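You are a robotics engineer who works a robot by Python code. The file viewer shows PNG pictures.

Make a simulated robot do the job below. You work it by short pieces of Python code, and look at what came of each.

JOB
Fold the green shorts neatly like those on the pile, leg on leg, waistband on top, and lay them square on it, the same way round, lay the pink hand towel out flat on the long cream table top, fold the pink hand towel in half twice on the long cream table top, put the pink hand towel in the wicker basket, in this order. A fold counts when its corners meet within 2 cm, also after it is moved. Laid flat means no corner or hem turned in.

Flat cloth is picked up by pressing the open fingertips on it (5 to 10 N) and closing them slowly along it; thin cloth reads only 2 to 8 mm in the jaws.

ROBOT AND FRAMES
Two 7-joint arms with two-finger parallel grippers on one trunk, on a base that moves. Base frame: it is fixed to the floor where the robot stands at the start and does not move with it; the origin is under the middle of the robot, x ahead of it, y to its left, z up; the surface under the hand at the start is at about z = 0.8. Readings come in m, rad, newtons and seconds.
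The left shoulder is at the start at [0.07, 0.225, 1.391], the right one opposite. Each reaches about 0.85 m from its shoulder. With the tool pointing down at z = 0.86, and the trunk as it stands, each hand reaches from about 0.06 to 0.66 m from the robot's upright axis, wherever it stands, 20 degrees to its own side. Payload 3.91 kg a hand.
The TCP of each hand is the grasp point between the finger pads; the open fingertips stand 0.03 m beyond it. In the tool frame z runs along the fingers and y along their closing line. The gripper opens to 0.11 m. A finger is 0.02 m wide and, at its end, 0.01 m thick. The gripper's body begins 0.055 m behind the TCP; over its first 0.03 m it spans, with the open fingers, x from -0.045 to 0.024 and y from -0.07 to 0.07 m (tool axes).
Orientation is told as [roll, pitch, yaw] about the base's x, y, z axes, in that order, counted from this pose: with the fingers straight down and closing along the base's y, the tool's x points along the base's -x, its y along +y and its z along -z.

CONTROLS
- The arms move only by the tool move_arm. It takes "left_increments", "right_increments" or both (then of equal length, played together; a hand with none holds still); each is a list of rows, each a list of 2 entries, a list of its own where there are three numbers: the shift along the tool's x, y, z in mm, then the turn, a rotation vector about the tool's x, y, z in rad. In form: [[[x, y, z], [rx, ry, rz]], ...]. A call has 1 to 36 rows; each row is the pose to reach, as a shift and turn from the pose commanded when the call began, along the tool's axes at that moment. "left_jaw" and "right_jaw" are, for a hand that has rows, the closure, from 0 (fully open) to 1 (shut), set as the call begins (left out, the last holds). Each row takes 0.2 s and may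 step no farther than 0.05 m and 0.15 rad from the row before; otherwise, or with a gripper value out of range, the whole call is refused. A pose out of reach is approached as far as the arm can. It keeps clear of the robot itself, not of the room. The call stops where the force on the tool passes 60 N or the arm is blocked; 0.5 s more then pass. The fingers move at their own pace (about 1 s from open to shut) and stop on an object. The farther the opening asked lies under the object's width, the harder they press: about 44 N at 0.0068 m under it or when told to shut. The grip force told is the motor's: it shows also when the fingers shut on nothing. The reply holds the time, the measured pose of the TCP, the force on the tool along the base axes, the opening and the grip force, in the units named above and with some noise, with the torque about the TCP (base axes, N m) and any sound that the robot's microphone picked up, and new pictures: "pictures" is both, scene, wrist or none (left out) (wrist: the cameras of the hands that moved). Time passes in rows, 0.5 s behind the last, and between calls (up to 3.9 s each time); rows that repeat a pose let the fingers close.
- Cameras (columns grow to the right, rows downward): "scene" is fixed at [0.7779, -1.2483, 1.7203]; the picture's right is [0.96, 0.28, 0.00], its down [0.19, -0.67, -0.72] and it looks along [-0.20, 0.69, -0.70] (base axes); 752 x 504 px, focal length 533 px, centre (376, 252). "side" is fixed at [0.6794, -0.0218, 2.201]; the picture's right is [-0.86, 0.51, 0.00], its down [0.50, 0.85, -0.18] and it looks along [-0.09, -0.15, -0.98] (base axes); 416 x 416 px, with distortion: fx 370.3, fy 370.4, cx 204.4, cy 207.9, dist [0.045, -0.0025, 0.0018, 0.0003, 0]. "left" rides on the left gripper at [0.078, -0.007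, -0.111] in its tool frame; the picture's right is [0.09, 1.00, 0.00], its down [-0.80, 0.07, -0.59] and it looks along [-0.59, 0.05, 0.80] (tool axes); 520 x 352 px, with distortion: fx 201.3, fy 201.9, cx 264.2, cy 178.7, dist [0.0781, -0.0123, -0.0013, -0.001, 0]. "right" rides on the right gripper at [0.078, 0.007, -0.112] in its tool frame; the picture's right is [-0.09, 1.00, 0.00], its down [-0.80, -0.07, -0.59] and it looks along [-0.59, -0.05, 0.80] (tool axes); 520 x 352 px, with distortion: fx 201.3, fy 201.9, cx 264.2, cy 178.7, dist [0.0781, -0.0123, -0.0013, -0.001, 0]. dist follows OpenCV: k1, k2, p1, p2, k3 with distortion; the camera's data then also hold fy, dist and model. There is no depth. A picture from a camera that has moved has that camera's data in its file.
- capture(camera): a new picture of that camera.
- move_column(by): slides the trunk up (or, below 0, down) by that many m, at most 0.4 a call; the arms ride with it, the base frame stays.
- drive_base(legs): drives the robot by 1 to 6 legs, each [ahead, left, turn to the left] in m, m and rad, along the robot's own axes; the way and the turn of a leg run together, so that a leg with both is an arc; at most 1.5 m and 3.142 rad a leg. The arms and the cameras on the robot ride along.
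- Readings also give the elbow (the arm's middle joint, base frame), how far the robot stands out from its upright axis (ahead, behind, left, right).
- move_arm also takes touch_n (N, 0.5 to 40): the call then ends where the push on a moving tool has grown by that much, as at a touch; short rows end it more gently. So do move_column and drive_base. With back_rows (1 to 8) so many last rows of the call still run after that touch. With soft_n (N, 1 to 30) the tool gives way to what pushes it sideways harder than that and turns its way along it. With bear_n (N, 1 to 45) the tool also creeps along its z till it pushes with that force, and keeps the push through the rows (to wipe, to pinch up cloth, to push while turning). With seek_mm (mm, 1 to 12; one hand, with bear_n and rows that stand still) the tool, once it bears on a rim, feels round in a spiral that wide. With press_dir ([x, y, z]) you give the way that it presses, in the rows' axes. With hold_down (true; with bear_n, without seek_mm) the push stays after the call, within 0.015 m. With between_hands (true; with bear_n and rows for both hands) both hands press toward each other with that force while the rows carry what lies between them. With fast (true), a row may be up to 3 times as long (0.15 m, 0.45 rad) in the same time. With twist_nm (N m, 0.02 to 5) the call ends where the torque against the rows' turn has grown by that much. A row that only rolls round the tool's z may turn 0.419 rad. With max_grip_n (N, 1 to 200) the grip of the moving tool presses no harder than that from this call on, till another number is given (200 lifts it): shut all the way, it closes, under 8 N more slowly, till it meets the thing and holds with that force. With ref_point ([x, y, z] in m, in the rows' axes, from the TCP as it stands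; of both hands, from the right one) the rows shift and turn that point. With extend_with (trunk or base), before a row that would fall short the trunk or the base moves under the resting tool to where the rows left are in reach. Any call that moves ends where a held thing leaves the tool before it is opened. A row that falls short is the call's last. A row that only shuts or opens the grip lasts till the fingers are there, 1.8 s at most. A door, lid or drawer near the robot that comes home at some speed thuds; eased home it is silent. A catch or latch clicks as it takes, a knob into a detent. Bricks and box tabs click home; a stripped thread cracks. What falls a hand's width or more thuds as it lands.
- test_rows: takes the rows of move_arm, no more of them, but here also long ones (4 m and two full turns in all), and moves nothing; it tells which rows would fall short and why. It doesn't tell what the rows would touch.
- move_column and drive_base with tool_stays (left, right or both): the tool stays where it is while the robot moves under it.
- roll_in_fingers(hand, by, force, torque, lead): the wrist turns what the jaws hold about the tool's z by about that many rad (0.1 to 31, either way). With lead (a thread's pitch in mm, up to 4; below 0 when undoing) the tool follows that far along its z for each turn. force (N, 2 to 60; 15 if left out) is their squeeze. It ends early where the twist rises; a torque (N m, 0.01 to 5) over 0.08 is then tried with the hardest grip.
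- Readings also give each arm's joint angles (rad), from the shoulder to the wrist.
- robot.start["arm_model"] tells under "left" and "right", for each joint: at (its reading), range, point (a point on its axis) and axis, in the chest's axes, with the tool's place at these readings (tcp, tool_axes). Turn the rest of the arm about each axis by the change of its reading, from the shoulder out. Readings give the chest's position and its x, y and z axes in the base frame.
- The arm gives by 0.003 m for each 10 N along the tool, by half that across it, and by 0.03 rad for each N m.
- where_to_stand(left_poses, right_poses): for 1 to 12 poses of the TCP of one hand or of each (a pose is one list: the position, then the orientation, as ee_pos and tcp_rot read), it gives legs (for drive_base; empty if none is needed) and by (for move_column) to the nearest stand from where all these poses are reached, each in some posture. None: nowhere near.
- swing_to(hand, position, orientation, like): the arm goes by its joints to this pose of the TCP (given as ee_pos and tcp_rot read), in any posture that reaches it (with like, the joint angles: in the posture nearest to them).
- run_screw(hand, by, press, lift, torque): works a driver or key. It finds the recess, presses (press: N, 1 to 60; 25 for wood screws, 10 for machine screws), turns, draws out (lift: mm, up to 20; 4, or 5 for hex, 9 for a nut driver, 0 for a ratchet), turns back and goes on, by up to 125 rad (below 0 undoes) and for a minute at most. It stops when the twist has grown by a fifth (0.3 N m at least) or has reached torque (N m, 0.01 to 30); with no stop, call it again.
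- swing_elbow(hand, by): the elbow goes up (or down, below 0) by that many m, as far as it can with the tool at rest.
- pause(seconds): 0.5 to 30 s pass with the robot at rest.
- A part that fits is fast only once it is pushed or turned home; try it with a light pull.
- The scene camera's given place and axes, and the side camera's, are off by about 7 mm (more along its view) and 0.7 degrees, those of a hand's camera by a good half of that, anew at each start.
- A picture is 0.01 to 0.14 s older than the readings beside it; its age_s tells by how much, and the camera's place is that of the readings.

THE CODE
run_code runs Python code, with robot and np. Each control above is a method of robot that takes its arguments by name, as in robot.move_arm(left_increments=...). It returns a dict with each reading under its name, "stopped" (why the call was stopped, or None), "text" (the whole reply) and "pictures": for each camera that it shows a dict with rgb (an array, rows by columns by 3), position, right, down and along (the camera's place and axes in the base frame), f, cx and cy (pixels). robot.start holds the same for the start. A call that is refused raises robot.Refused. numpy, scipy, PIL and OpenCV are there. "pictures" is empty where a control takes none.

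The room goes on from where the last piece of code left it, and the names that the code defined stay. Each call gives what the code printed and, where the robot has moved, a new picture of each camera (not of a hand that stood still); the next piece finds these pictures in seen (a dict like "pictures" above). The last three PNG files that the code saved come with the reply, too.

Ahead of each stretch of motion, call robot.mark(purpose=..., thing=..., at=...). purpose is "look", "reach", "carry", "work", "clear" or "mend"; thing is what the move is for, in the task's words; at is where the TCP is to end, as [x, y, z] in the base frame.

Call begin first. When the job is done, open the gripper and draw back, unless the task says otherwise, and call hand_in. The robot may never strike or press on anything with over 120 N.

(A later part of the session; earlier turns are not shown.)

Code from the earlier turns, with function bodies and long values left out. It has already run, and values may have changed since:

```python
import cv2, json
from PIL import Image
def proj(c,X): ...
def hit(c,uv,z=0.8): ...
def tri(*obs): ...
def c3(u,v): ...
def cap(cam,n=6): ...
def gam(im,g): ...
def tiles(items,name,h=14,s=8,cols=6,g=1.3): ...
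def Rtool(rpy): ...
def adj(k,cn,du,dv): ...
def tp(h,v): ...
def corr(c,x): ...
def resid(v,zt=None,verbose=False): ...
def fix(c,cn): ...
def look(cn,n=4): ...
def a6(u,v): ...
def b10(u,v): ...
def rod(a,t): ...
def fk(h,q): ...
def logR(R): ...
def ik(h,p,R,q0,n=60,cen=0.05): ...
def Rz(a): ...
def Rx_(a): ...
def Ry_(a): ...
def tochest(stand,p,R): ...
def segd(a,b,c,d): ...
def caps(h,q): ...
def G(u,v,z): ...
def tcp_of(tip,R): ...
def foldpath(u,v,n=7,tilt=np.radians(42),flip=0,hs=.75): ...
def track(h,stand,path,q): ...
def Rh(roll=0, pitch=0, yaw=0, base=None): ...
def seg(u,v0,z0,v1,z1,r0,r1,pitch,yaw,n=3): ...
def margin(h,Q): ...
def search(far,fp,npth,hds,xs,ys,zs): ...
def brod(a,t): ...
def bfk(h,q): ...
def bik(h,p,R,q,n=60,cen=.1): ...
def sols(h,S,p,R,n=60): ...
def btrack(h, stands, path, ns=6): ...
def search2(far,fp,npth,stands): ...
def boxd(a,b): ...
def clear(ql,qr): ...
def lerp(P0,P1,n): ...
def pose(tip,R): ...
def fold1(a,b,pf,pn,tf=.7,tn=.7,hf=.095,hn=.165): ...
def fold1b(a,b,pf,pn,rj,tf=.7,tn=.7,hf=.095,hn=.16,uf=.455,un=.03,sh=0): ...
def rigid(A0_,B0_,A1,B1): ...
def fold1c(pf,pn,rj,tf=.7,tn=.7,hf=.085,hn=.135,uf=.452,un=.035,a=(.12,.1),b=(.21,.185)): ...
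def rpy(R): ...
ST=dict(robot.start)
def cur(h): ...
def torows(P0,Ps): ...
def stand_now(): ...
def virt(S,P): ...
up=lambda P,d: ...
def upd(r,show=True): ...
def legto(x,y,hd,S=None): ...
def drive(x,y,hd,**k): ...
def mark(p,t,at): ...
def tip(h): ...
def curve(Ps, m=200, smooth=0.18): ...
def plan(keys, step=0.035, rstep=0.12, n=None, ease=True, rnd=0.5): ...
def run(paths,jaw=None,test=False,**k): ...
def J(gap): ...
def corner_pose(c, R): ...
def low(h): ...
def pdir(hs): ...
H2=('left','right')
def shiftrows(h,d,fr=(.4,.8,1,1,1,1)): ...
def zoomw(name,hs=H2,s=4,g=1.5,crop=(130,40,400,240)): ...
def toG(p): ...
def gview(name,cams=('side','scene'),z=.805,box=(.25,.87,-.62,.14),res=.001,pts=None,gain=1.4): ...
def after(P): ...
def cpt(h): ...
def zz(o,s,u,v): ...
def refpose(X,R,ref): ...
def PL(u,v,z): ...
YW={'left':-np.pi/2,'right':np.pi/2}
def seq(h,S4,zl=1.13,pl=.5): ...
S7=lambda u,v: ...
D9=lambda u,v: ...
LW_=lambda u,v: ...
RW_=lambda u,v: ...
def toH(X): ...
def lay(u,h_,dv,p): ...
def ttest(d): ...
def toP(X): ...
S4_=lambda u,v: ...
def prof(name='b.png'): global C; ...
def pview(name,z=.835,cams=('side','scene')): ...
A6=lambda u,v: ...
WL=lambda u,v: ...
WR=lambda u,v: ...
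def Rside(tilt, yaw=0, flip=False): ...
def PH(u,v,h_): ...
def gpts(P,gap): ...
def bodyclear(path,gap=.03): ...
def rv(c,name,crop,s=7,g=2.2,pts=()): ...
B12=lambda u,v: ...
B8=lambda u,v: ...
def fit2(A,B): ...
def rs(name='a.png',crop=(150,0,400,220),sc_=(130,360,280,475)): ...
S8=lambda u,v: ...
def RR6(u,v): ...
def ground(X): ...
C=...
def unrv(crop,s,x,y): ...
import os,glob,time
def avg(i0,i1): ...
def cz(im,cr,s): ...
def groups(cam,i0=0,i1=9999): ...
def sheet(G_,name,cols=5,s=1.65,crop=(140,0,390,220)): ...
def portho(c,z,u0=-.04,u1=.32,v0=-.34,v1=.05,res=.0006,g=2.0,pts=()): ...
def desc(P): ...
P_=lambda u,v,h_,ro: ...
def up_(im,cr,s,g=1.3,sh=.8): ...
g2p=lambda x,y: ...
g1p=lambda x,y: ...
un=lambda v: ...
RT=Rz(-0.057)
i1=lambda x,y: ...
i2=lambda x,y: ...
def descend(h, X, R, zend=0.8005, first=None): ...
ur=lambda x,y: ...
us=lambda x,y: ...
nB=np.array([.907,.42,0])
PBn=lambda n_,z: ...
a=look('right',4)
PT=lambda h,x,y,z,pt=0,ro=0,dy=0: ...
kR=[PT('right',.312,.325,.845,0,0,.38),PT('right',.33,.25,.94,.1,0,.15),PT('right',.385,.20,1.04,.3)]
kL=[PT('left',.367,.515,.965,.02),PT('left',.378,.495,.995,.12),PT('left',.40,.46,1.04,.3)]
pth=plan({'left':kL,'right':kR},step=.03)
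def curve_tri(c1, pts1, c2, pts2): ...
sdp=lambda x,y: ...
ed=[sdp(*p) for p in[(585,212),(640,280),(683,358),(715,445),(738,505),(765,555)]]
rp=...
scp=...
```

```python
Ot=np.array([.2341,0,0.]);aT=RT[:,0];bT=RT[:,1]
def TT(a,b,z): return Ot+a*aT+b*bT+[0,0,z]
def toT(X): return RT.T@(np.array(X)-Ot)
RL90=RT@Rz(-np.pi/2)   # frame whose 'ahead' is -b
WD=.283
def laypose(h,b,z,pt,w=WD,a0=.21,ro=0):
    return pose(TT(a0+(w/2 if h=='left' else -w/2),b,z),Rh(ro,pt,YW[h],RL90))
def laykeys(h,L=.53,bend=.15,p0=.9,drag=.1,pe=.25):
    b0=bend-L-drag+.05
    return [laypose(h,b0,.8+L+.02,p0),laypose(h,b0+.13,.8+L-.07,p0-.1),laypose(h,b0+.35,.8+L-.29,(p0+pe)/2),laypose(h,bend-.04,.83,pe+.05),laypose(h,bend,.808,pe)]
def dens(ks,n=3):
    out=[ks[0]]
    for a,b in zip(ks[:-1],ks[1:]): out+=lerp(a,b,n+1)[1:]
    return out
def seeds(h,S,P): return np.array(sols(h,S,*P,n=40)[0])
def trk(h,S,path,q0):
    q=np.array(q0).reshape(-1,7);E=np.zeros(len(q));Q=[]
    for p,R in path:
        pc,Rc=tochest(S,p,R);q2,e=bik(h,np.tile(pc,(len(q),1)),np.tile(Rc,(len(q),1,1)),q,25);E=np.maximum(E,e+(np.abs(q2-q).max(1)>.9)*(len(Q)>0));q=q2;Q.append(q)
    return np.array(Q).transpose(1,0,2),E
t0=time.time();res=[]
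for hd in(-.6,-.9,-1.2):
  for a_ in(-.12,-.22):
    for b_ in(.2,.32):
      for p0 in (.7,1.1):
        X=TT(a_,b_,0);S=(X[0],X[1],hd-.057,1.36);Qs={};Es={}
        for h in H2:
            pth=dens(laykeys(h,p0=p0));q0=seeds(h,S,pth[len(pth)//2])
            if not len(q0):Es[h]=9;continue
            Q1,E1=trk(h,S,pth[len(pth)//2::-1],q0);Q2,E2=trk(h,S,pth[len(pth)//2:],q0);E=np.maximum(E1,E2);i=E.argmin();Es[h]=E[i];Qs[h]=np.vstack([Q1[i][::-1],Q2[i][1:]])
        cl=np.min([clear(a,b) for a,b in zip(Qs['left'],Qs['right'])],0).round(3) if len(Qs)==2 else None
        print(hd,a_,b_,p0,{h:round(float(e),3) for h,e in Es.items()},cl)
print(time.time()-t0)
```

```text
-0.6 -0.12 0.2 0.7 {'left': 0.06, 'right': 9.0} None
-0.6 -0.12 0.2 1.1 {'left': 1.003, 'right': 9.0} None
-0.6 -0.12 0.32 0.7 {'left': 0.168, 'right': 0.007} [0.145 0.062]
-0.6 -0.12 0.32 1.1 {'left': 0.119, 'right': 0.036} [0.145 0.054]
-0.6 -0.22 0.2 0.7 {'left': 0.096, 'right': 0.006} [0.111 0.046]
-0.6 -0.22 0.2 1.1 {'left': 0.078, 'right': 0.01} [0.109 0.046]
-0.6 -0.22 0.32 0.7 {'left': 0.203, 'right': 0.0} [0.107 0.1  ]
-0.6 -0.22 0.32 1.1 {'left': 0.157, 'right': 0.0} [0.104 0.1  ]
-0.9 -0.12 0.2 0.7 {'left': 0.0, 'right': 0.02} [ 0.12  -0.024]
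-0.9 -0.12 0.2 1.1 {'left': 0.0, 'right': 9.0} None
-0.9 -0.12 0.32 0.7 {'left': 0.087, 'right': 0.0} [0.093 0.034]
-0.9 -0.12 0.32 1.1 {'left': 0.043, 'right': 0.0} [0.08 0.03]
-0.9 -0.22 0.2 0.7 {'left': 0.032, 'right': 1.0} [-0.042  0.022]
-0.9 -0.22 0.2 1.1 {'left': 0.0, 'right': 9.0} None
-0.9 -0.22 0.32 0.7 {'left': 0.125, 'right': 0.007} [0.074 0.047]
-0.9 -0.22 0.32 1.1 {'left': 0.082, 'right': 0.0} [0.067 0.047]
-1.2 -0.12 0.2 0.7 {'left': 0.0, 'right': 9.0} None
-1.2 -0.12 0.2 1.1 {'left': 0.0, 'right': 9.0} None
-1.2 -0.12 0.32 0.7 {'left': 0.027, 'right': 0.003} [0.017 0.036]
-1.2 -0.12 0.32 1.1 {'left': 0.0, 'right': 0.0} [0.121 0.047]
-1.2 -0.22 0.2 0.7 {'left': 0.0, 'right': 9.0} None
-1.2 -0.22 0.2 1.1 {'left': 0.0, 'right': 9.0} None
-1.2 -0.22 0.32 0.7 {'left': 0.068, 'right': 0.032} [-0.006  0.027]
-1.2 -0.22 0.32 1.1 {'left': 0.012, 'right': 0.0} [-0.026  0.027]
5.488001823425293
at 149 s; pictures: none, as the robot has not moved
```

```python
BC=-.10
def LP(h,a,z,pt,w=WD,bc=None,ro=0,dy=0):
    bc=BC if bc is None else bc
    return pose(TT(a,bc+(w/2 if h=='left' else -w/2),z),Rh(ro,pt,YW[h]+dy,RT))
def stT(a,b,hd=0,z=None):
    X=TT(a,b,0);return (X[0],X[1],hd-.057,stand_now()[3] if z is None else z)
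def chk(S,paths,q0=None,v=False):
    Qs={};Es={}
    for h,pth in paths.items():
        Q,E=trk(h,S,pth,ST[h+'_joint angles'] if q0 is None else q0[h]);Qs[h]=Q[0];Es[h]=round(float(E[0]),3)
    cl=np.min([clear(a,b) for a,b in zip(Qs['left'],Qs['right'])],0).round(3) if len(Qs)==2 else None
    if v:print({h:q[::3].round(2) for h,q in Qs.items()})
    return Es,cl,{h:round(float(margin(h,q)),2) for h,q in Qs.items()}
S0=stand_now()
for zc in(1.337,1.40):
  for ab in(-.13,-.17,-.21):
    S=stT(ab,BC,0,zc)
    ps={}
    for h in H2:
        p,R=tochest(S0,*cur(h));Q=Rz(S[2]);P0=(Q@p+[S[0],S[1],S[3]],Q@R)
        ps[h]=dens([P0,LP(h,ab+.62,1.22,.7),LP(h,.63,1.35,1.2),LP(h,.52,1.27,.95),LP(h,.30,1.04,.45),LP(h,.10,.84,.08),LP(h,.075,.806,0.0)],4)
    print(zc,ab,chk(S,ps))
```

```text
1.337 -0.13 ({'left': 0.0, 'right': 0.0}, array([0.152, 0.039]), {'left': 0.2, 'right': 0.2})
1.337 -0.17 ({'left': 0.0, 'right': 0.0}, array([0.152, 0.072]), {'left': 0.21, 'right': 0.21})
1.337 -0.21 ({'left': 0.0, 'right': 0.0}, array([0.152, 0.106]), {'left': 0.21, 'right': 0.22})
1.4 -0.13 ({'left': 0.0, 'right': 0.0}, array([0.152, 0.073]), {'left': 0.22, 'right': 0.22})
1.4 -0.17 ({'left': 0.0, 'right': 0.0}, array([0.152, 0.106]), {'left': 0.22, 'right': 0.24})
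1.4 -0.21 ({'left': 0.0, 'right': 0.0}, array([0.152, 0.139]), {'left': 0.22, 'right': 0.26})
at 149 s; pictures: none, as the robot has not moved
```

```python
bn=toT(np.r_[stand_now()[:2],0]);print(bn);bc0=bn[1]+.02
ks={h:[LP(h,.225,1.18,.62,.278,bc0+.01),LP(h,.33,1.36,1.0,WD,bc0)] for h in H2}
pth=plan(ks,step=.035)
print(len(pth['left']),chk(stand_now(),pth))
mark('work','pink hand towel',ks['left'][-1][0])
r=run(pth)
for cn in ('left','right','side','scene'):C[cn]=look(cn,3)
Image.fromarray(np.hstack([up_(C['side']['rgb'],(235,255,416,416),5,1.6,.8),up_(C['scene']['rgb'],(340,0,501,161),5,1.4,.3)])).save('j3.png')
```

```text
[-0.3368  0.2831  0.    ]
13 ({'left': 0.0, 'right': 0.0}, array([0.153, 0.159]), {'left': 0.22, 'right': 0.24})
t 153.2 stopped: None base [-0.086, 0.3018, -0.046] chest z 1.3369
  left [0.5621, 0.4278, 1.3775] [1.004, -0.003, -1.627] F [-1.3, -1.6, 0.6] gap 0.0041 43.9 q [2.253, 0.693, -1.792, 1.742, -1.175, -0.312, 1.009]
  right [0.5473, 0.1442, 1.3759] [-1.0, 0.002, 1.511] F [-0.6, -3.5, -0.5] gap 0.0022 43.6 q [2.276, 0.593, -1.82, 1.716, -1.197, -0.309, 1.103]
  >> ["left joints allow a turn about the tool's z of: [4.363, -2.094]", "right joints allow a turn about the tool's z of: [1.92, -4.363]"]
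at 155 s; pictures: scene, right, left, side, j3.png
```

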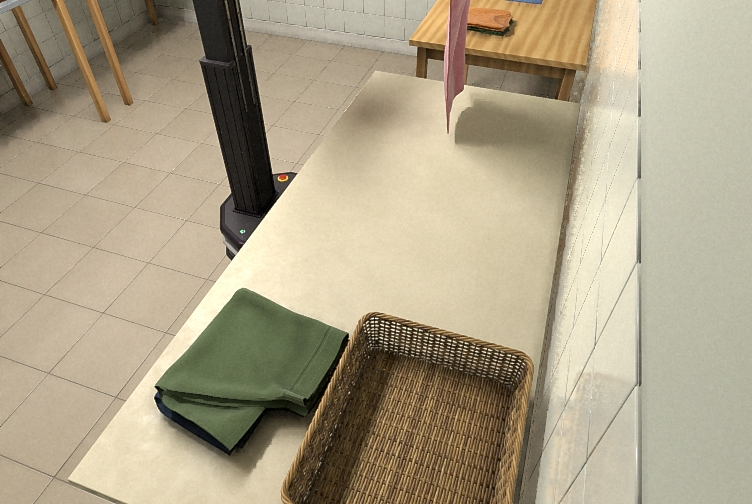

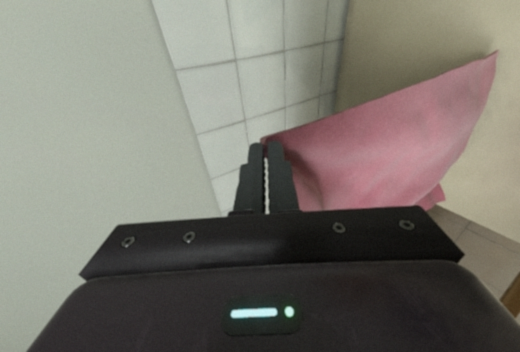

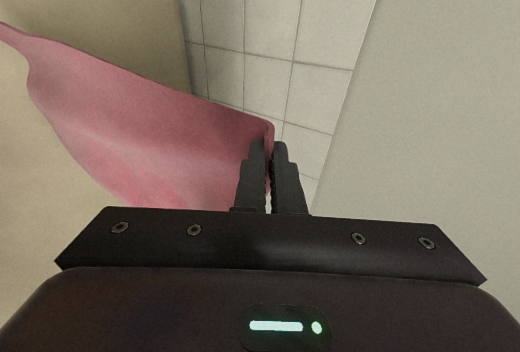

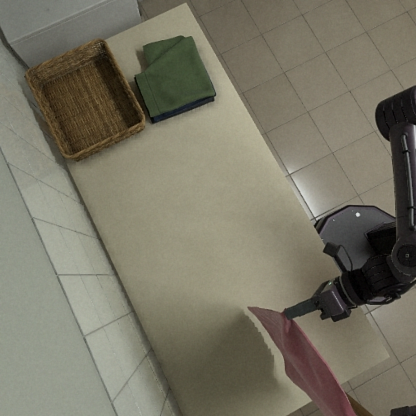

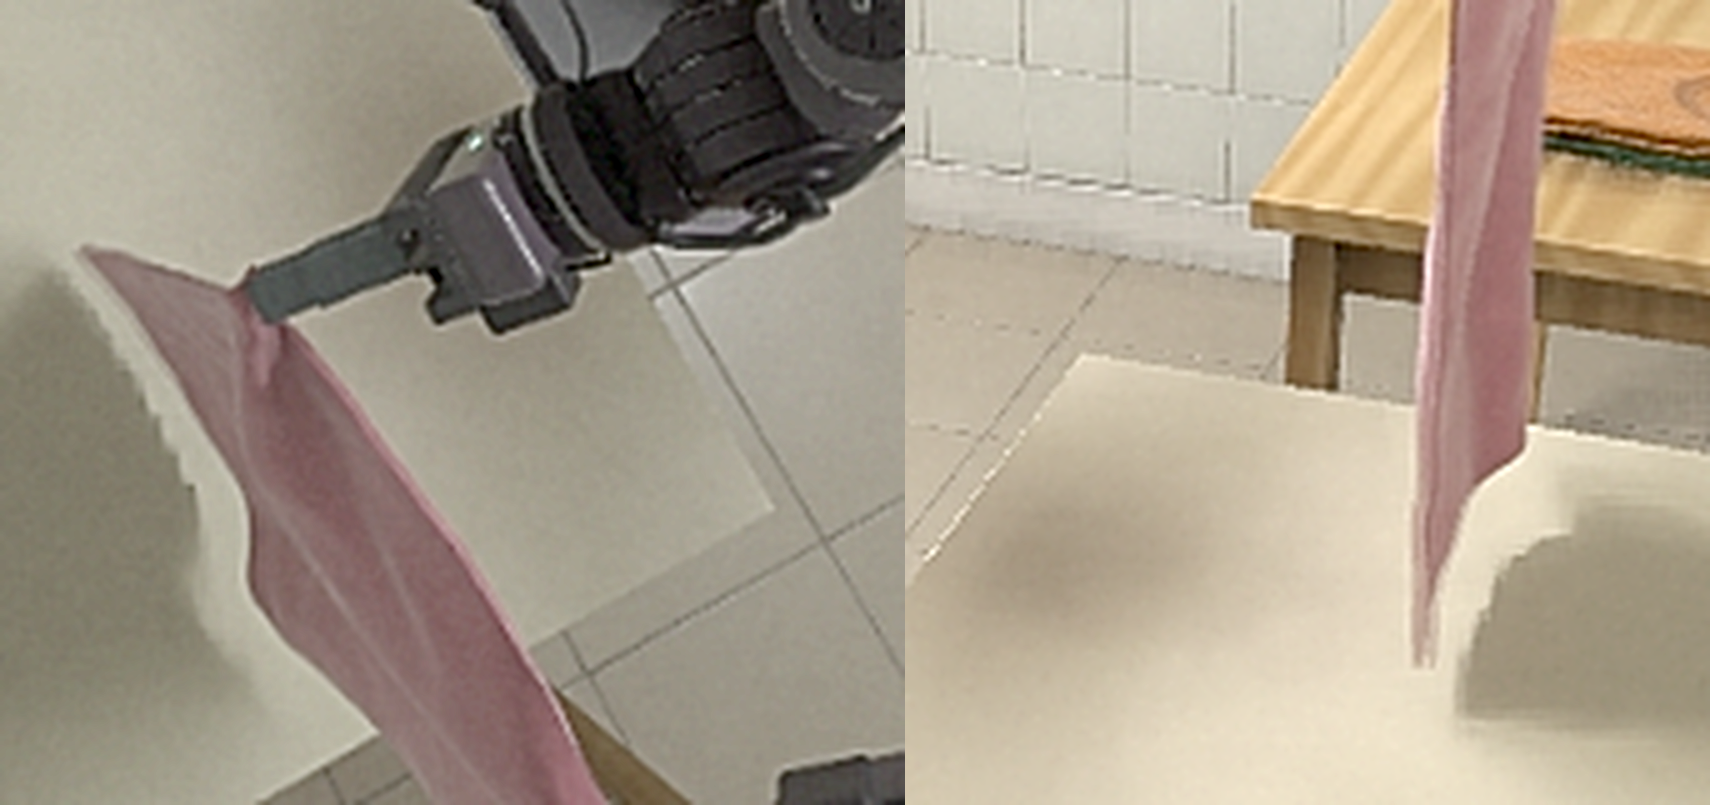

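```python
sdp=lambda x,y:np.array([235+(x+.5)/5-.5,255+(y+.5)/5-.5]);scp=lambda x,y:np.array([340+(x-905+.5)/5-.5,(y+.5)/5-.5])
o=tri((C['side'],sdp(80,247)),(C['scene'],scp(1425,667)),(C['right'],(498,50)));print(o,toT(o[0]))
o2=tri((C['scene'],scp(1527,448)),(C['right'],(445,199)));print(o2,toT(o2[0]))
print(toT(tip('left')),toT(tip('right')))
for p in[(295,325),(350,395),(420,495),(490,590),(550,690),(600,790)]:
    print([toT(hit(C['side'],sdp(*p),z)).round(3) for z in(1.36,1.34,1.32)])
Image.fromarray(np.hstack([up_(C[h]['rgb'],(200,90,340,220),6.5,1.6,.6) for h in('left','right')])).save('j4.png')
```

```text
(array([0.6009, 0.1471, 0.8394]), [array([-1.9,  0.2]), array([ 1.1, -1.2]), array([ 7.6, -0.4])]) [0.3578 0.1678 0.8394]
(array([0.6   , 0.5107, 0.79  ]), [array([-1.9,  0.7]), array([-3.5, -0.1])]) [0.3363 0.5308 0.79  ]
[0.3284 0.4458 1.3614] [0.3297 0.1617 1.3597]
[array([0.32 , 0.178, 1.36 ]), array([0.317, 0.182, 1.34 ]), array([0.314, 0.186, 1.32 ])]
[array([0.314, 0.213, 1.36 ]), array([0.311, 0.218, 1.34 ]), array([0.308, 0.223, 1.32 ])]
[array([0.308, 0.262, 1.36 ]), array([0.305, 0.268, 1.34 ]), array([0.301, 0.274, 1.32 ])]
[array([0.301, 0.307, 1.36 ]), array([0.298, 0.314, 1.34 ]), array([0.294, 0.321, 1.32 ])]
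[array([0.299, 0.351, 1.36 ]), array([0.296, 0.359, 1.34 ]), array([0.292, 0.367, 1.32 ])]
[array([0.301, 0.392, 1.36 ]), array([0.298, 0.401, 1.34 ]), array([0.294, 0.41 , 1.32 ])]
at 155 s; pictures: j4.png
```

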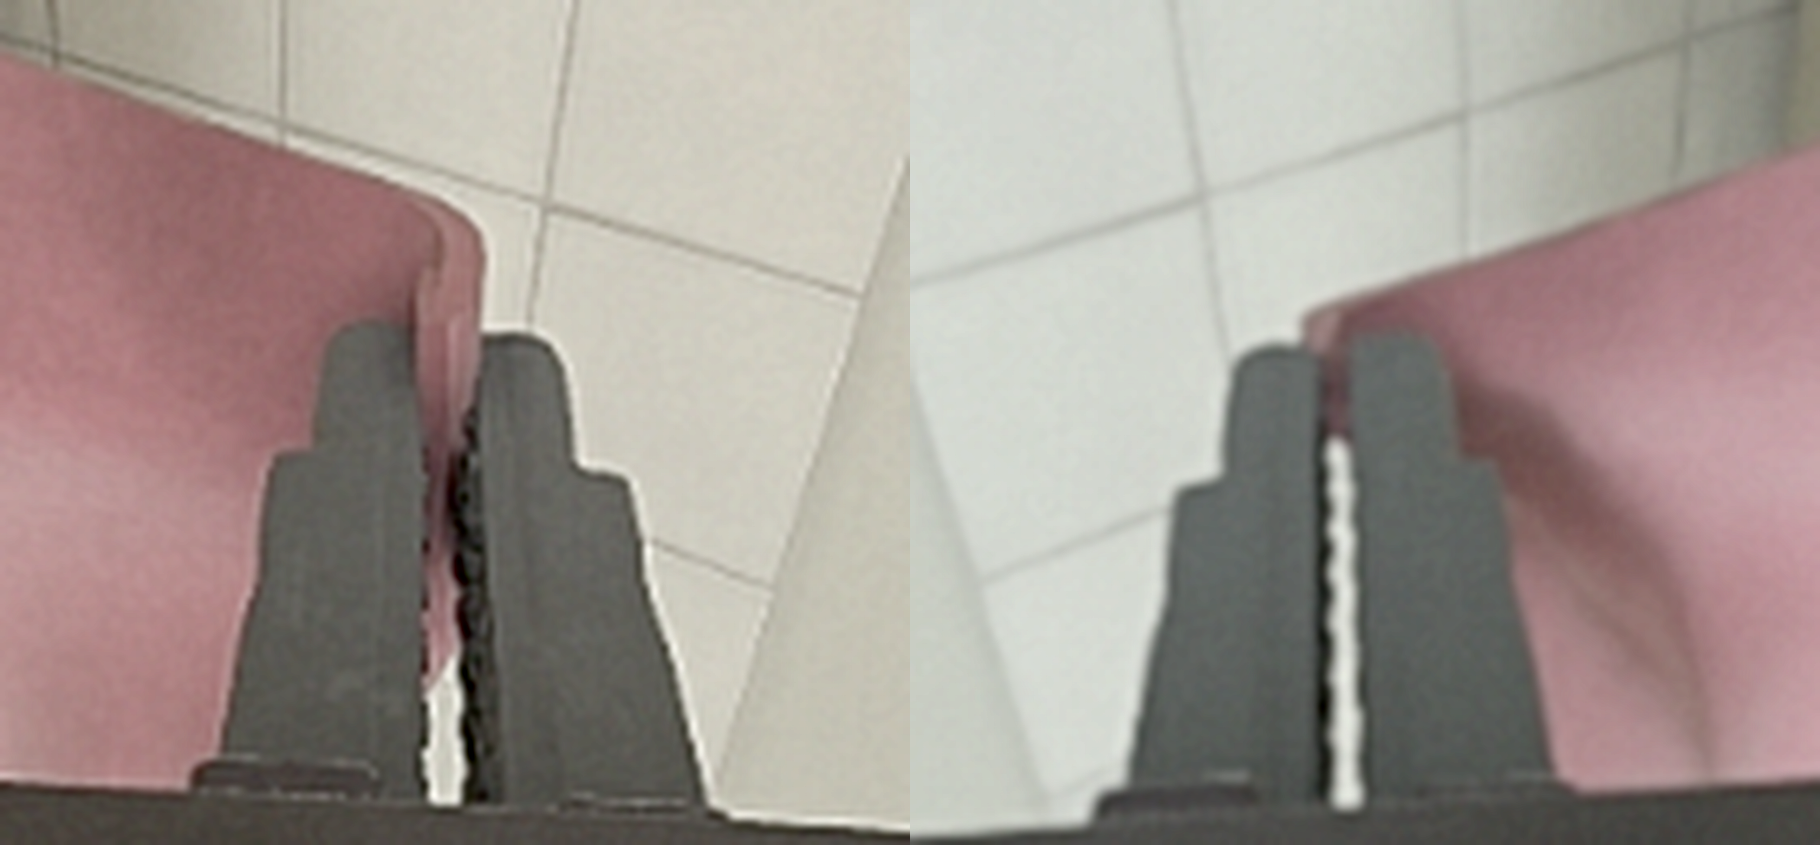

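```python
S=stT(-.19,BC)
mark('carry','pink hand towel',TT(.48,BC+.14,1.377))
r=drive(*S[:3])
bn=toT(np.r_[stand_now()[:2],0]);print(bn,stand_now())
WD=.290
def LK(h,a,z,pt,f):
    # left pinch holds 2.5 cm more cloth: lower when hanging (f=0), farther when lying (f=1)
    d=.024 if h=='left' else 0
    return LP(h,a+d*f,z-d*(1-f),pt,WD)
ks={h:[LK(h,.655,1.362,1.2,0),LK(h,.612,1.325,1.1,0),LK(h,.53,1.262,.95,0),LK(h,.30,1.03,.45,.3),LK(h,.11,.84,.1,.9),LK(h,.05,.808,0,1)] for h in H2}
pth=plan(ks,step=.035,rnd=.4)
print(len(pth['left']),chk(stand_now(),pth));print(ttest(pth))
```

```text
t 158.1 stopped: None base [0.0382, -0.0822, -0.059] chest z 1.3369
  left [0.686, 0.0317, 1.3772] [1.004, -0.002, -1.639] F [-1.7, -1.3, 1.2] gap 0.0041 43.9 q [2.257, 0.691, -1.798, 1.742, -1.173, -0.311, 1.012]
  right [0.668, -0.2518, 1.3754] [-1.0, 0.0, 1.499] F [1.0, -2.2, 1.7] gap 0.0022 44.0 q [2.276, 0.595, -1.82, 1.717, -1.197, -0.311, 1.103]
[-0.1909 -0.0932  0.    ] (0.0382, -0.0822, -0.059, 1.3369)
30 ({'left': 0.0, 'right': 0.0}, array([0.174, 0.095]), {'left': 0.26, 'right': 0.26})
every row is in reach
at 159 s; pictures: scene, right, left, side
```

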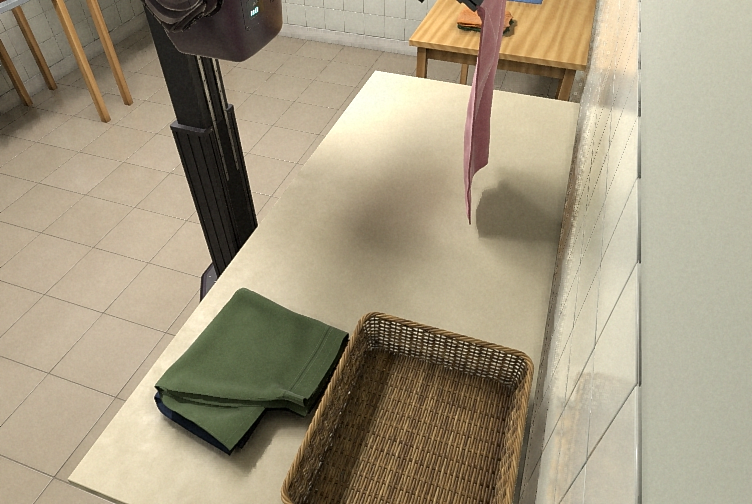

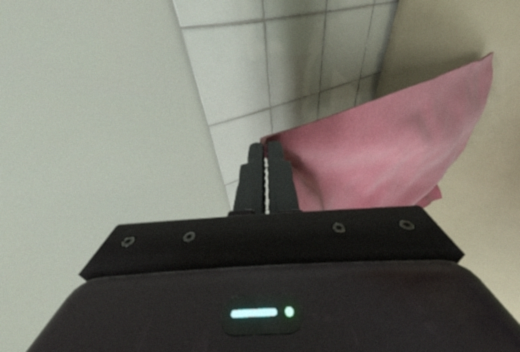

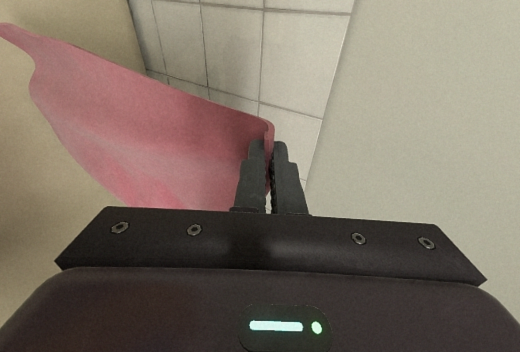

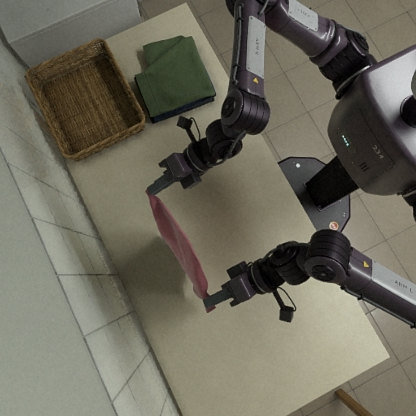

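```python
mark('work','pink hand towel',ks['left'][-1][0])
r=run(pth)
def tortho(c,z=.803,a0=-.03,a1=.66,b0=None,b1=None,res=.0008,g=1.25,pts=(),sh=.6):
    b0=BC-.26 if b0 is None else b0;b1=BC+.26 if b1 is None else b1
    us=np.arange(a1,a0,-res);vs=np.arange(b1,b0,-res);Uu,Vv=np.meshgrid(us,vs,indexing='ij')
    X=TT(0,0,z)+Uu[...,None]*aT+Vv[...,None]*bT
    uv=np.array(proj(c,X.reshape(-1,3))).reshape(len(us),len(vs),2).astype(np.float32)
    im=cv2.remap(gam(c['rgb'],g),uv[...,0],uv[...,1],cv2.INTER_CUBIC)
    if sh:im=cv2.addWeighted(im,1+sh,cv2.GaussianBlur(im,(0,0),.004/res),-sh,0)
    gs=.05 if res>.0004 else .02
    for u in np.arange(np.ceil(a0/gs)*gs,a1,gs):
        cv2.putText(im,'%.2f'%u,(0,int((a1-u)/res)+4),0,.4,(0,0,255),1)
        for v in np.arange(np.ceil(b0/gs)*gs,b1,gs): cv2.drawMarker(im,(int(round((b1-v)/res)),int(round((a1-u)/res))),(0,0,255),cv2.MARKER_CROSS,5,1)
    for v in np.arange(np.ceil(b0/gs)*gs,b1,gs): cv2.putText(im,'%.2f'%v,(int((b1-v)/res)-18,10),0,.4,(0,0,255),1)
    for p in pts:
        q=toT(p);cv2.circle(im,(int(round((b1-q[1])/res)),int(round((a1-q[0])/res))),4,(0,160,0),1)
    return im
def tview(name,n=4,cams=('side','scene'),**k):
    for cn in cams:C[cn]=look(cn,n)
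    Image.fromarray(np.hstack([tortho(C[cn],**k) for cn in cams])).save(name)
def wv(name,n=3,crop=(120,0,420,230),s=3.2,g=1.5):
    for h in H2:C[h]=look(h,n)
    Image.fromarray(np.hstack([up_(C[h]['rgb'],crop,s,g,.6) for h in('left','right')])).save(name)
tview('k1.png');wv('k2.png')
```

```text
t 166.0 stopped: None base [0.0382, -0.0822, -0.059] chest z 1.3376
  left [0.3114, 0.0414, 0.8373] [-0.004, 0.0, -1.625] F [0.2, -0.2, 0.0] gap 0.0041 44.1 q [1.264, 0.639, -2.189, 2.028, -0.913, -0.555, 1.281]
  right [0.2707, -0.2468, 0.8401] [-0.003, -0.002, 1.515] F [3.5, -1.7, 7.9] gap 0.0022 43.7 q [1.237, 0.679, -2.204, 2.091, -0.902, -0.627, 1.276]
  >> ["left joints allow a turn about the tool's z of: [4.363, -1.92]", "right joints allow a turn about the tool's z of: [1.92, -4.363]"]
at 166 s; pictures: scene, right, left, side, k1.png, k2.png
```

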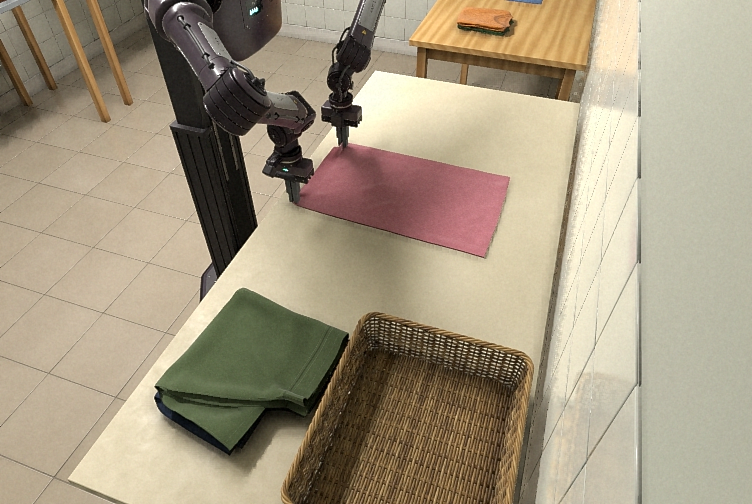

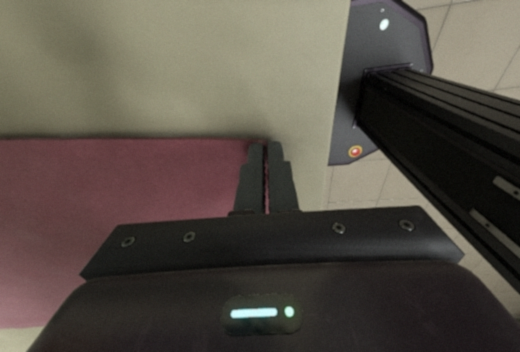

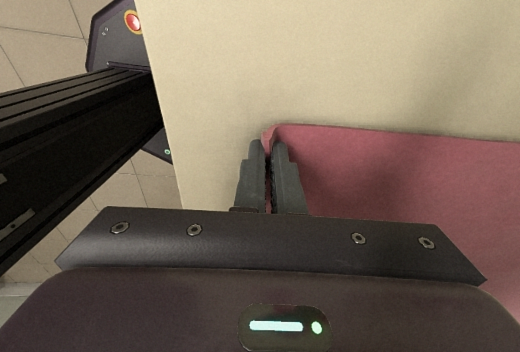

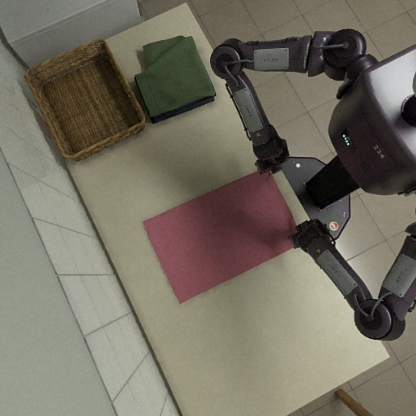

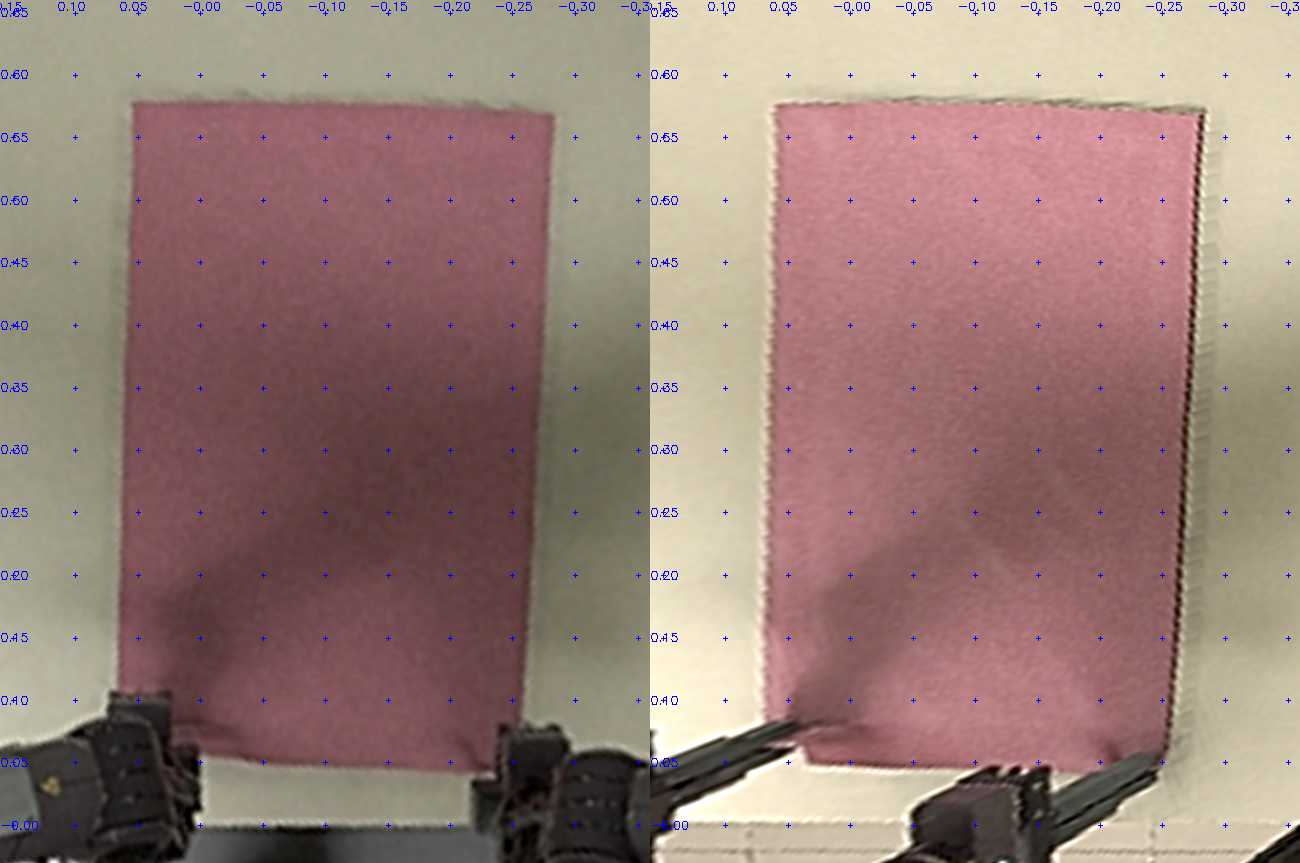

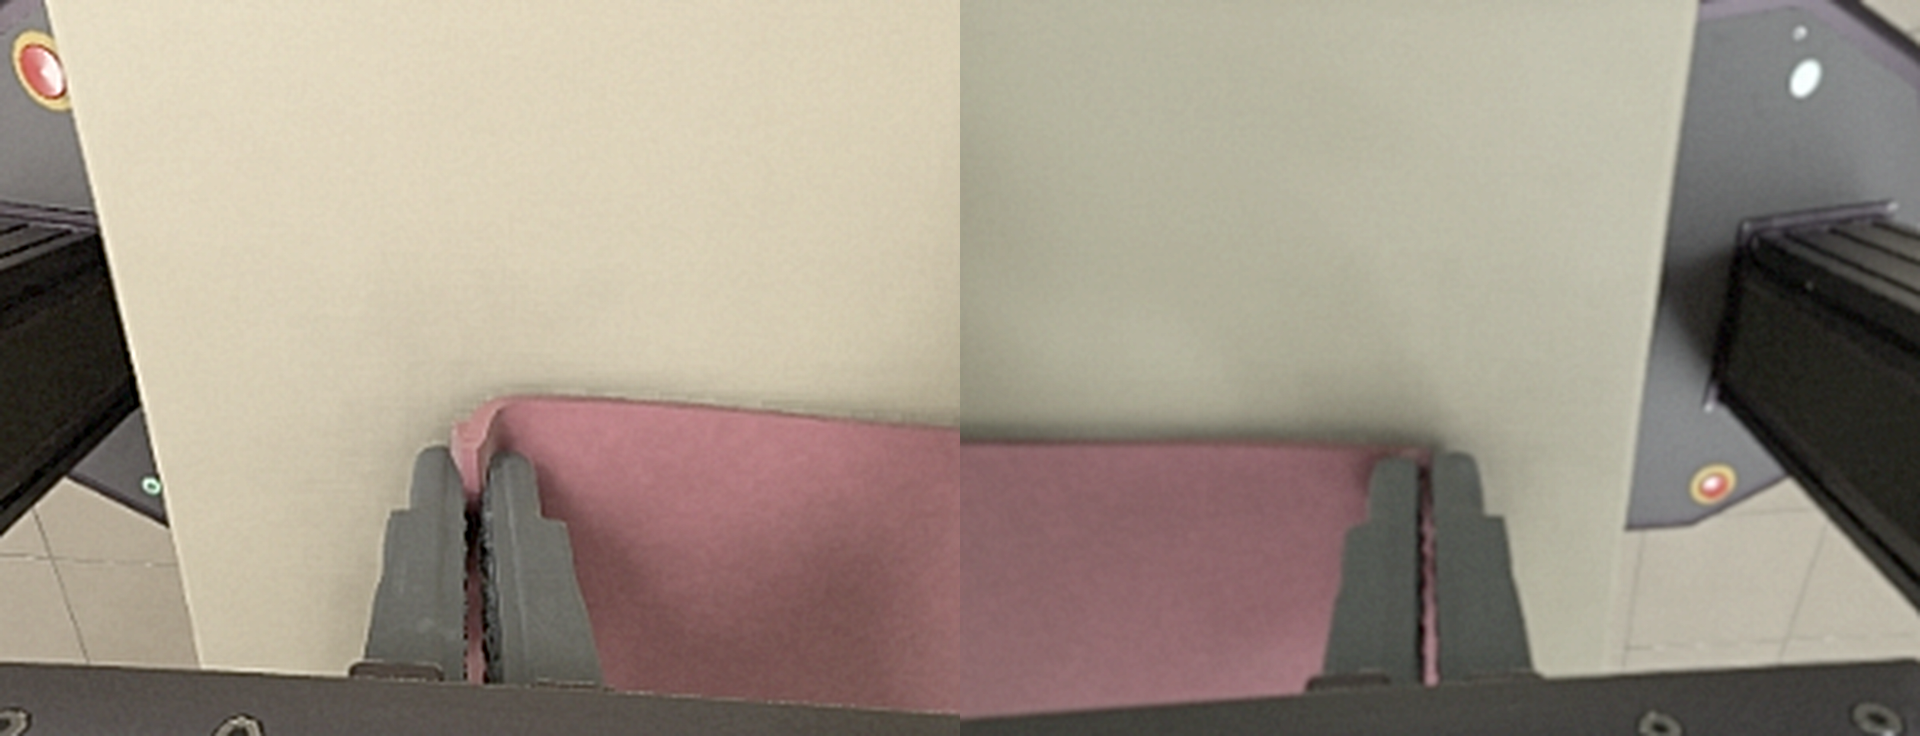

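```python
rows={}
for h in H2:
    t=toT(tip(h));R=cur(h)[1];sh=-.012 if h=='left' else -.006
    rows[h]=[pose(TT(t[0]+da,t[1],z),R) for da,z in[(0,t[2]+.001),(sh*.4,t[2]+.002),(sh,t[2]+.003),(sh,t[2]+.008),(sh,.838),(sh+.006,.865),(sh+.022,.888),(sh+.04,.90)]]
mark('clear','pink hand towel',rows['left'][-1][0])
r=run(rows,jaw={h:J(.06) for h in H2})
tview('k3.png');wv('k4.png')
```

```text
t 168.2 stopped: None base [0.0382, -0.0822, -0.059] chest z 1.3367
  left [0.3386, 0.0398, 0.9309] [0.002, 0.0, -1.625] F [0.5, 0.0, -1.0] gap 0.0599 0.0 q [1.477, 0.712, -2.059, 2.224, -1.157, -0.387, 1.452]
  right [0.3038, -0.2489, 0.9284] [-0.002, 0.0, 1.515] F [-0.1, -1.7, -2.4] gap 0.0595 0.0 q [1.436, 0.749, -2.056, 2.267, -1.168, -0.442, 1.449]
  >> ["left joints allow a turn about the tool's z of: [4.538, -1.571]", "right joints allow a turn about the tool's z of: [1.571, -4.538]"]
at 168 s; pictures: scene, right, left, side, k3.png, k4.png
```

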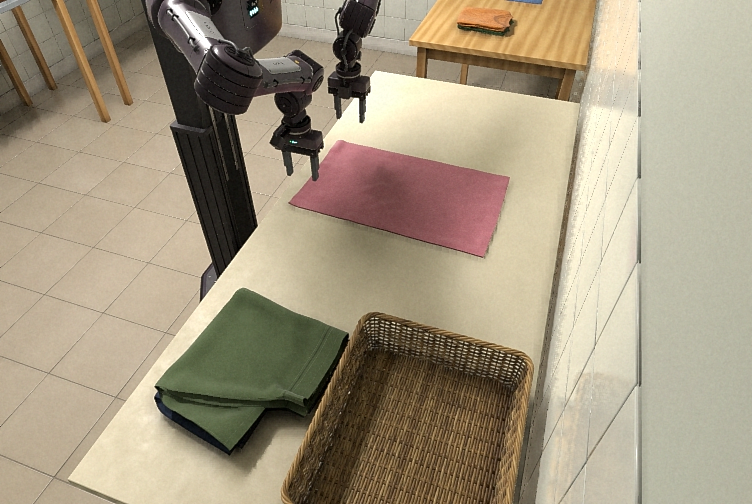

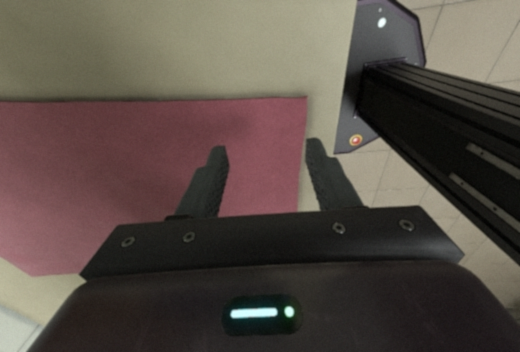

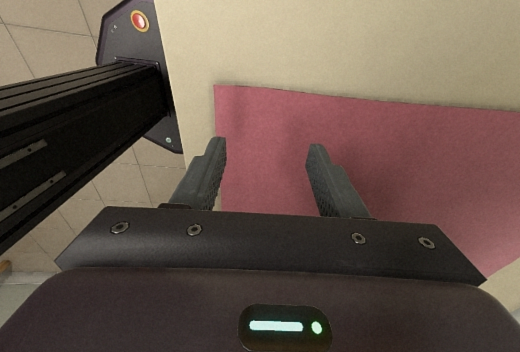

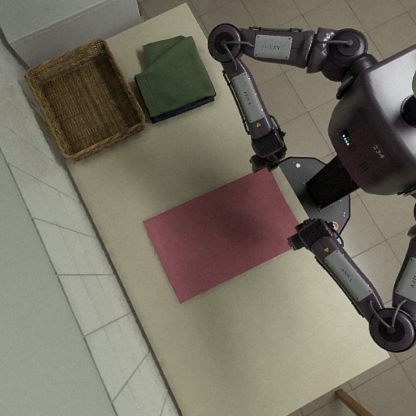

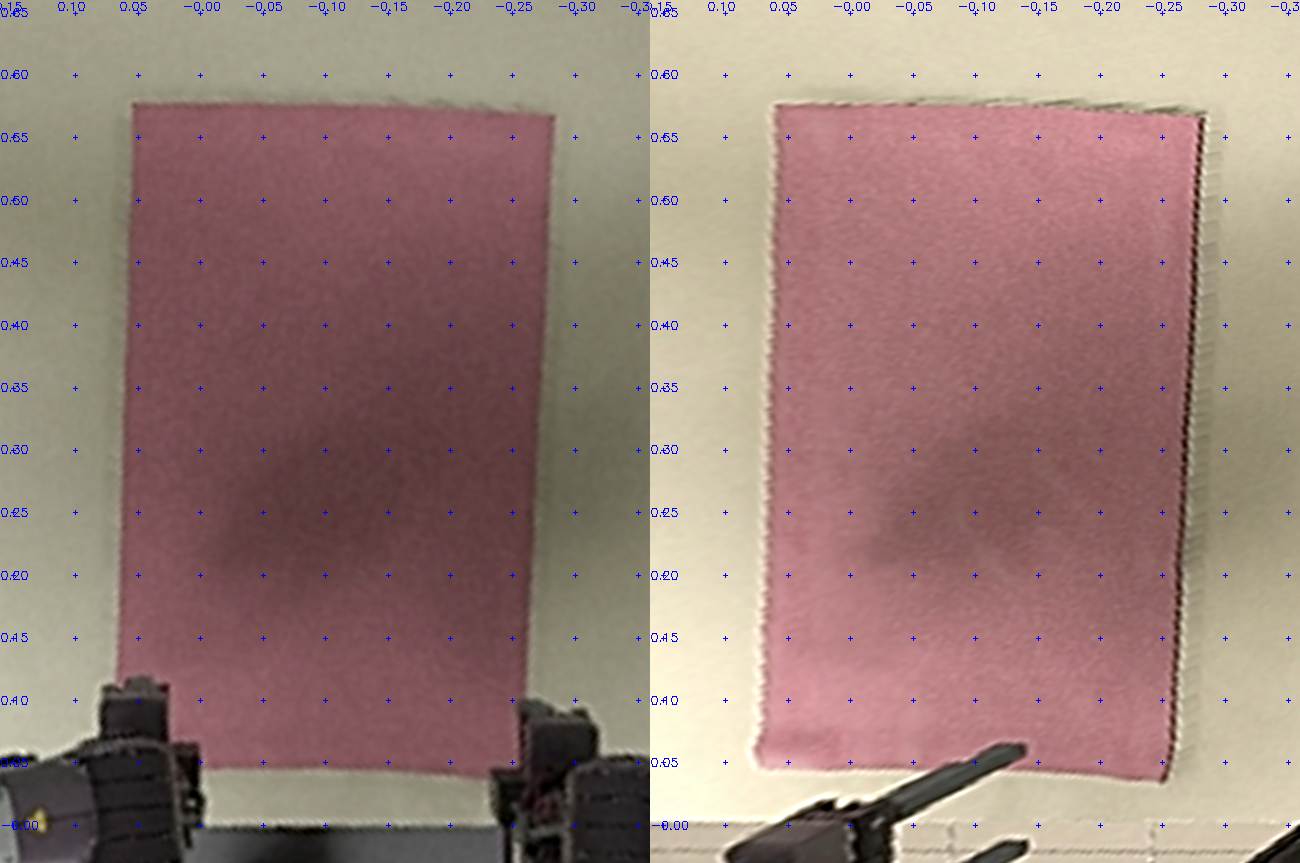

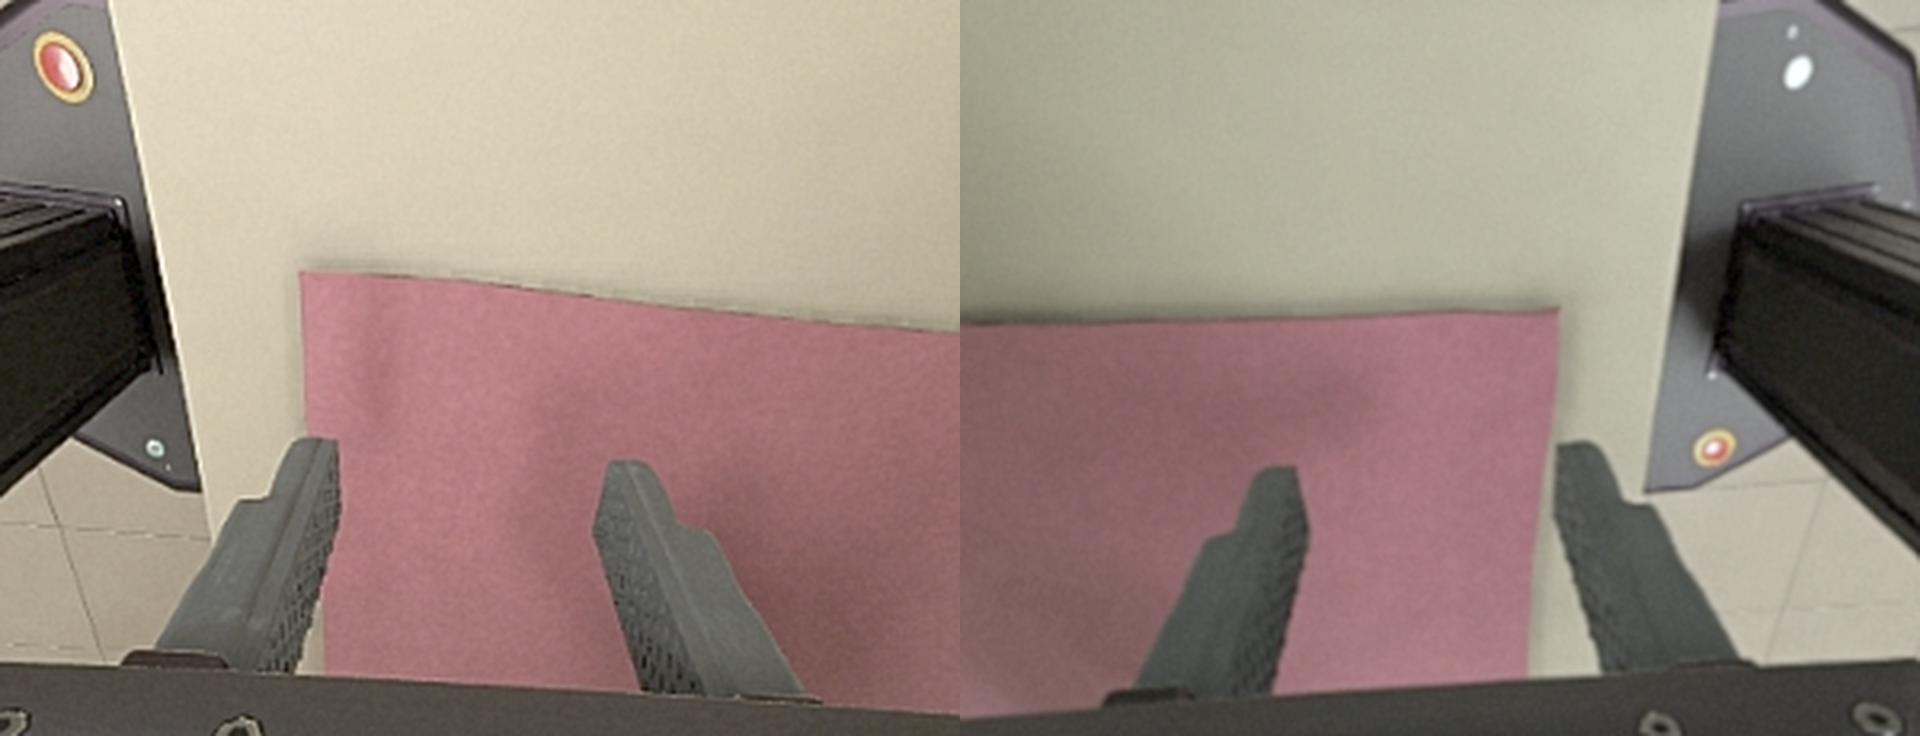

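```python
def pinkmask(im):
    f=im.astype(float);return (f[...,0]-f[...,1])/(f.sum(2)+30)
def edgepts(c,X0,X1,z,n=12,half=.012,lo=.08,hi=.92):
    # sub-pixel pink boundary along the segment X0-X1 (inside is on the left of the way)
    m=pinkmask(c['rgb']).astype(np.float32);d=un(X1-X0);nn=np.array([-d[1],d[0],0]);out=[]
    for s in np.linspace(lo,hi,n):
        t=np.linspace(-half,half,49);X=X0+(X1-X0)*s+t[:,None]*nn;X[:,2]=z;v=0
        for o in(-.003,0,.003):
            uv=np.array(proj(c,X+o*d)).astype(np.float32);v=v+cv2.remap(m,uv[None,:,0],uv[None,:,1],cv2.INTER_LINEAR)[0]/3
        a,b=v[:6].mean(),v[-6:].mean()
        if b-a<.04: continue
        f=np.clip((v-a)/(b-a),0,1);out.append(X0+(X1-X0)*s+nn*(half-2*half*f.mean()))
    return np.array(out)
w4=lambda h,x,y:np.array([120+(x-(960 if h=='right' else 0)+.5)/3.2-.5,(y+.5)/3.2-.5])
cA=hit(C['left'],w4('left',301,271),.803);cB=hit(C['right'],w4('right',1560,308),.803);print('A',toT(cA),'B',toT(cB))
cD,cC=TT(.577,.054,.803),TT(.568,-.283,.803)
for cn in('side','scene'):
    C[cn]=look(cn,8)
    for nm,(p,q) in dict(far=(cC,cD),left=(cD,cA),near=(cA,cB),right=(cB,cC)).items():
        e=np.array([toT(x) for x in edgepts(C[cn],p,q,.803,n=8,lo=.04,hi=.96)]);print(cn,nm,[tuple(x) for x in e[:,:2].round(3).tolist()])
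for h,uv in(('right',[(1745,207),(1716,372)]),('left',[(122,202),(158,375)])):
    print(h,[toT(hit(C[h],w4(h,*u),.27)).round(3) for u in uv])
print(tri((C['right'],w4('right',1745,207)),(C['left'],w4('left',158,375))),tri((C['right'],w4('right',1716,372)),(C['left'],w4('left',122,202))))
Cflat={k:C[k] for k in C}
```

```text
A [0.0461 0.0654 0.803 ] B [ 0.0377 -0.2578  0.803 ]
side far [(0.569, -0.27), (0.571, -0.225), (0.574, -0.181), (0.576, -0.137), (0.576, -0.092), (0.577, -0.048), (0.577, -0.004), (0.577, 0.041)]
side left [(0.556, 0.054), (0.486, 0.056), (0.416, 0.057), (0.346, 0.06), (0.277, 0.062), (0.207, 0.064), (0.137, 0.066)]
side near [(0.043, 0.01), (0.045, -0.033), (0.045, -0.075), (0.044, -0.118), (0.043, -0.16), (0.04, -0.202), (0.038, -0.245)]
side right [(0.059, -0.261), (0.129, -0.261), (0.198, -0.265), (0.268, -0.268), (0.338, -0.271), (0.407, -0.275), (0.477, -0.278), (0.547, -0.282)]
scene far [(0.568, -0.27), (0.571, -0.225), (0.573, -0.181), (0.575, -0.137), (0.576, -0.092), (0.577, -0.048), (0.576, -0.004), (0.577, 0.041)]
scene left [(0.556, 0.059), (0.486, 0.059), (0.416, 0.06), (0.347, 0.063), (0.277, 0.064), (0.207, 0.065), (0.137, 0.067), (0.067, 0.071)]
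scene near [(0.047, 0.052), (0.044, 0.01), (0.045, -0.033), (0.045, -0.075), (0.042, -0.16), (0.039, -0.202), (0.036, -0.245)]
scene right [(0.059, -0.258), (0.129, -0.262), (0.198, -0.265), (0.268, -0.268), (0.338, -0.272), (0.407, -0.276), (0.477, -0.278), (0.547, -0.282)]
right [array([-0.238, -0.187,  0.27 ]), array([-0.243, -0.02 ,  0.27 ])]
left [array([-0.236, -0.011,  0.27 ]), array([-0.238, -0.185,  0.27 ])]
(array([-0.0158, -0.1724,  0.2661]), [array([-0.,  0.]), array([-0.,  0.])]) (array([-0.0129, -0.0002,  0.2542]), [array([-0.9, -0. ]), array([-1.2, -0. ])])
at 168 s; pictures: none, as the robot has not moved
```

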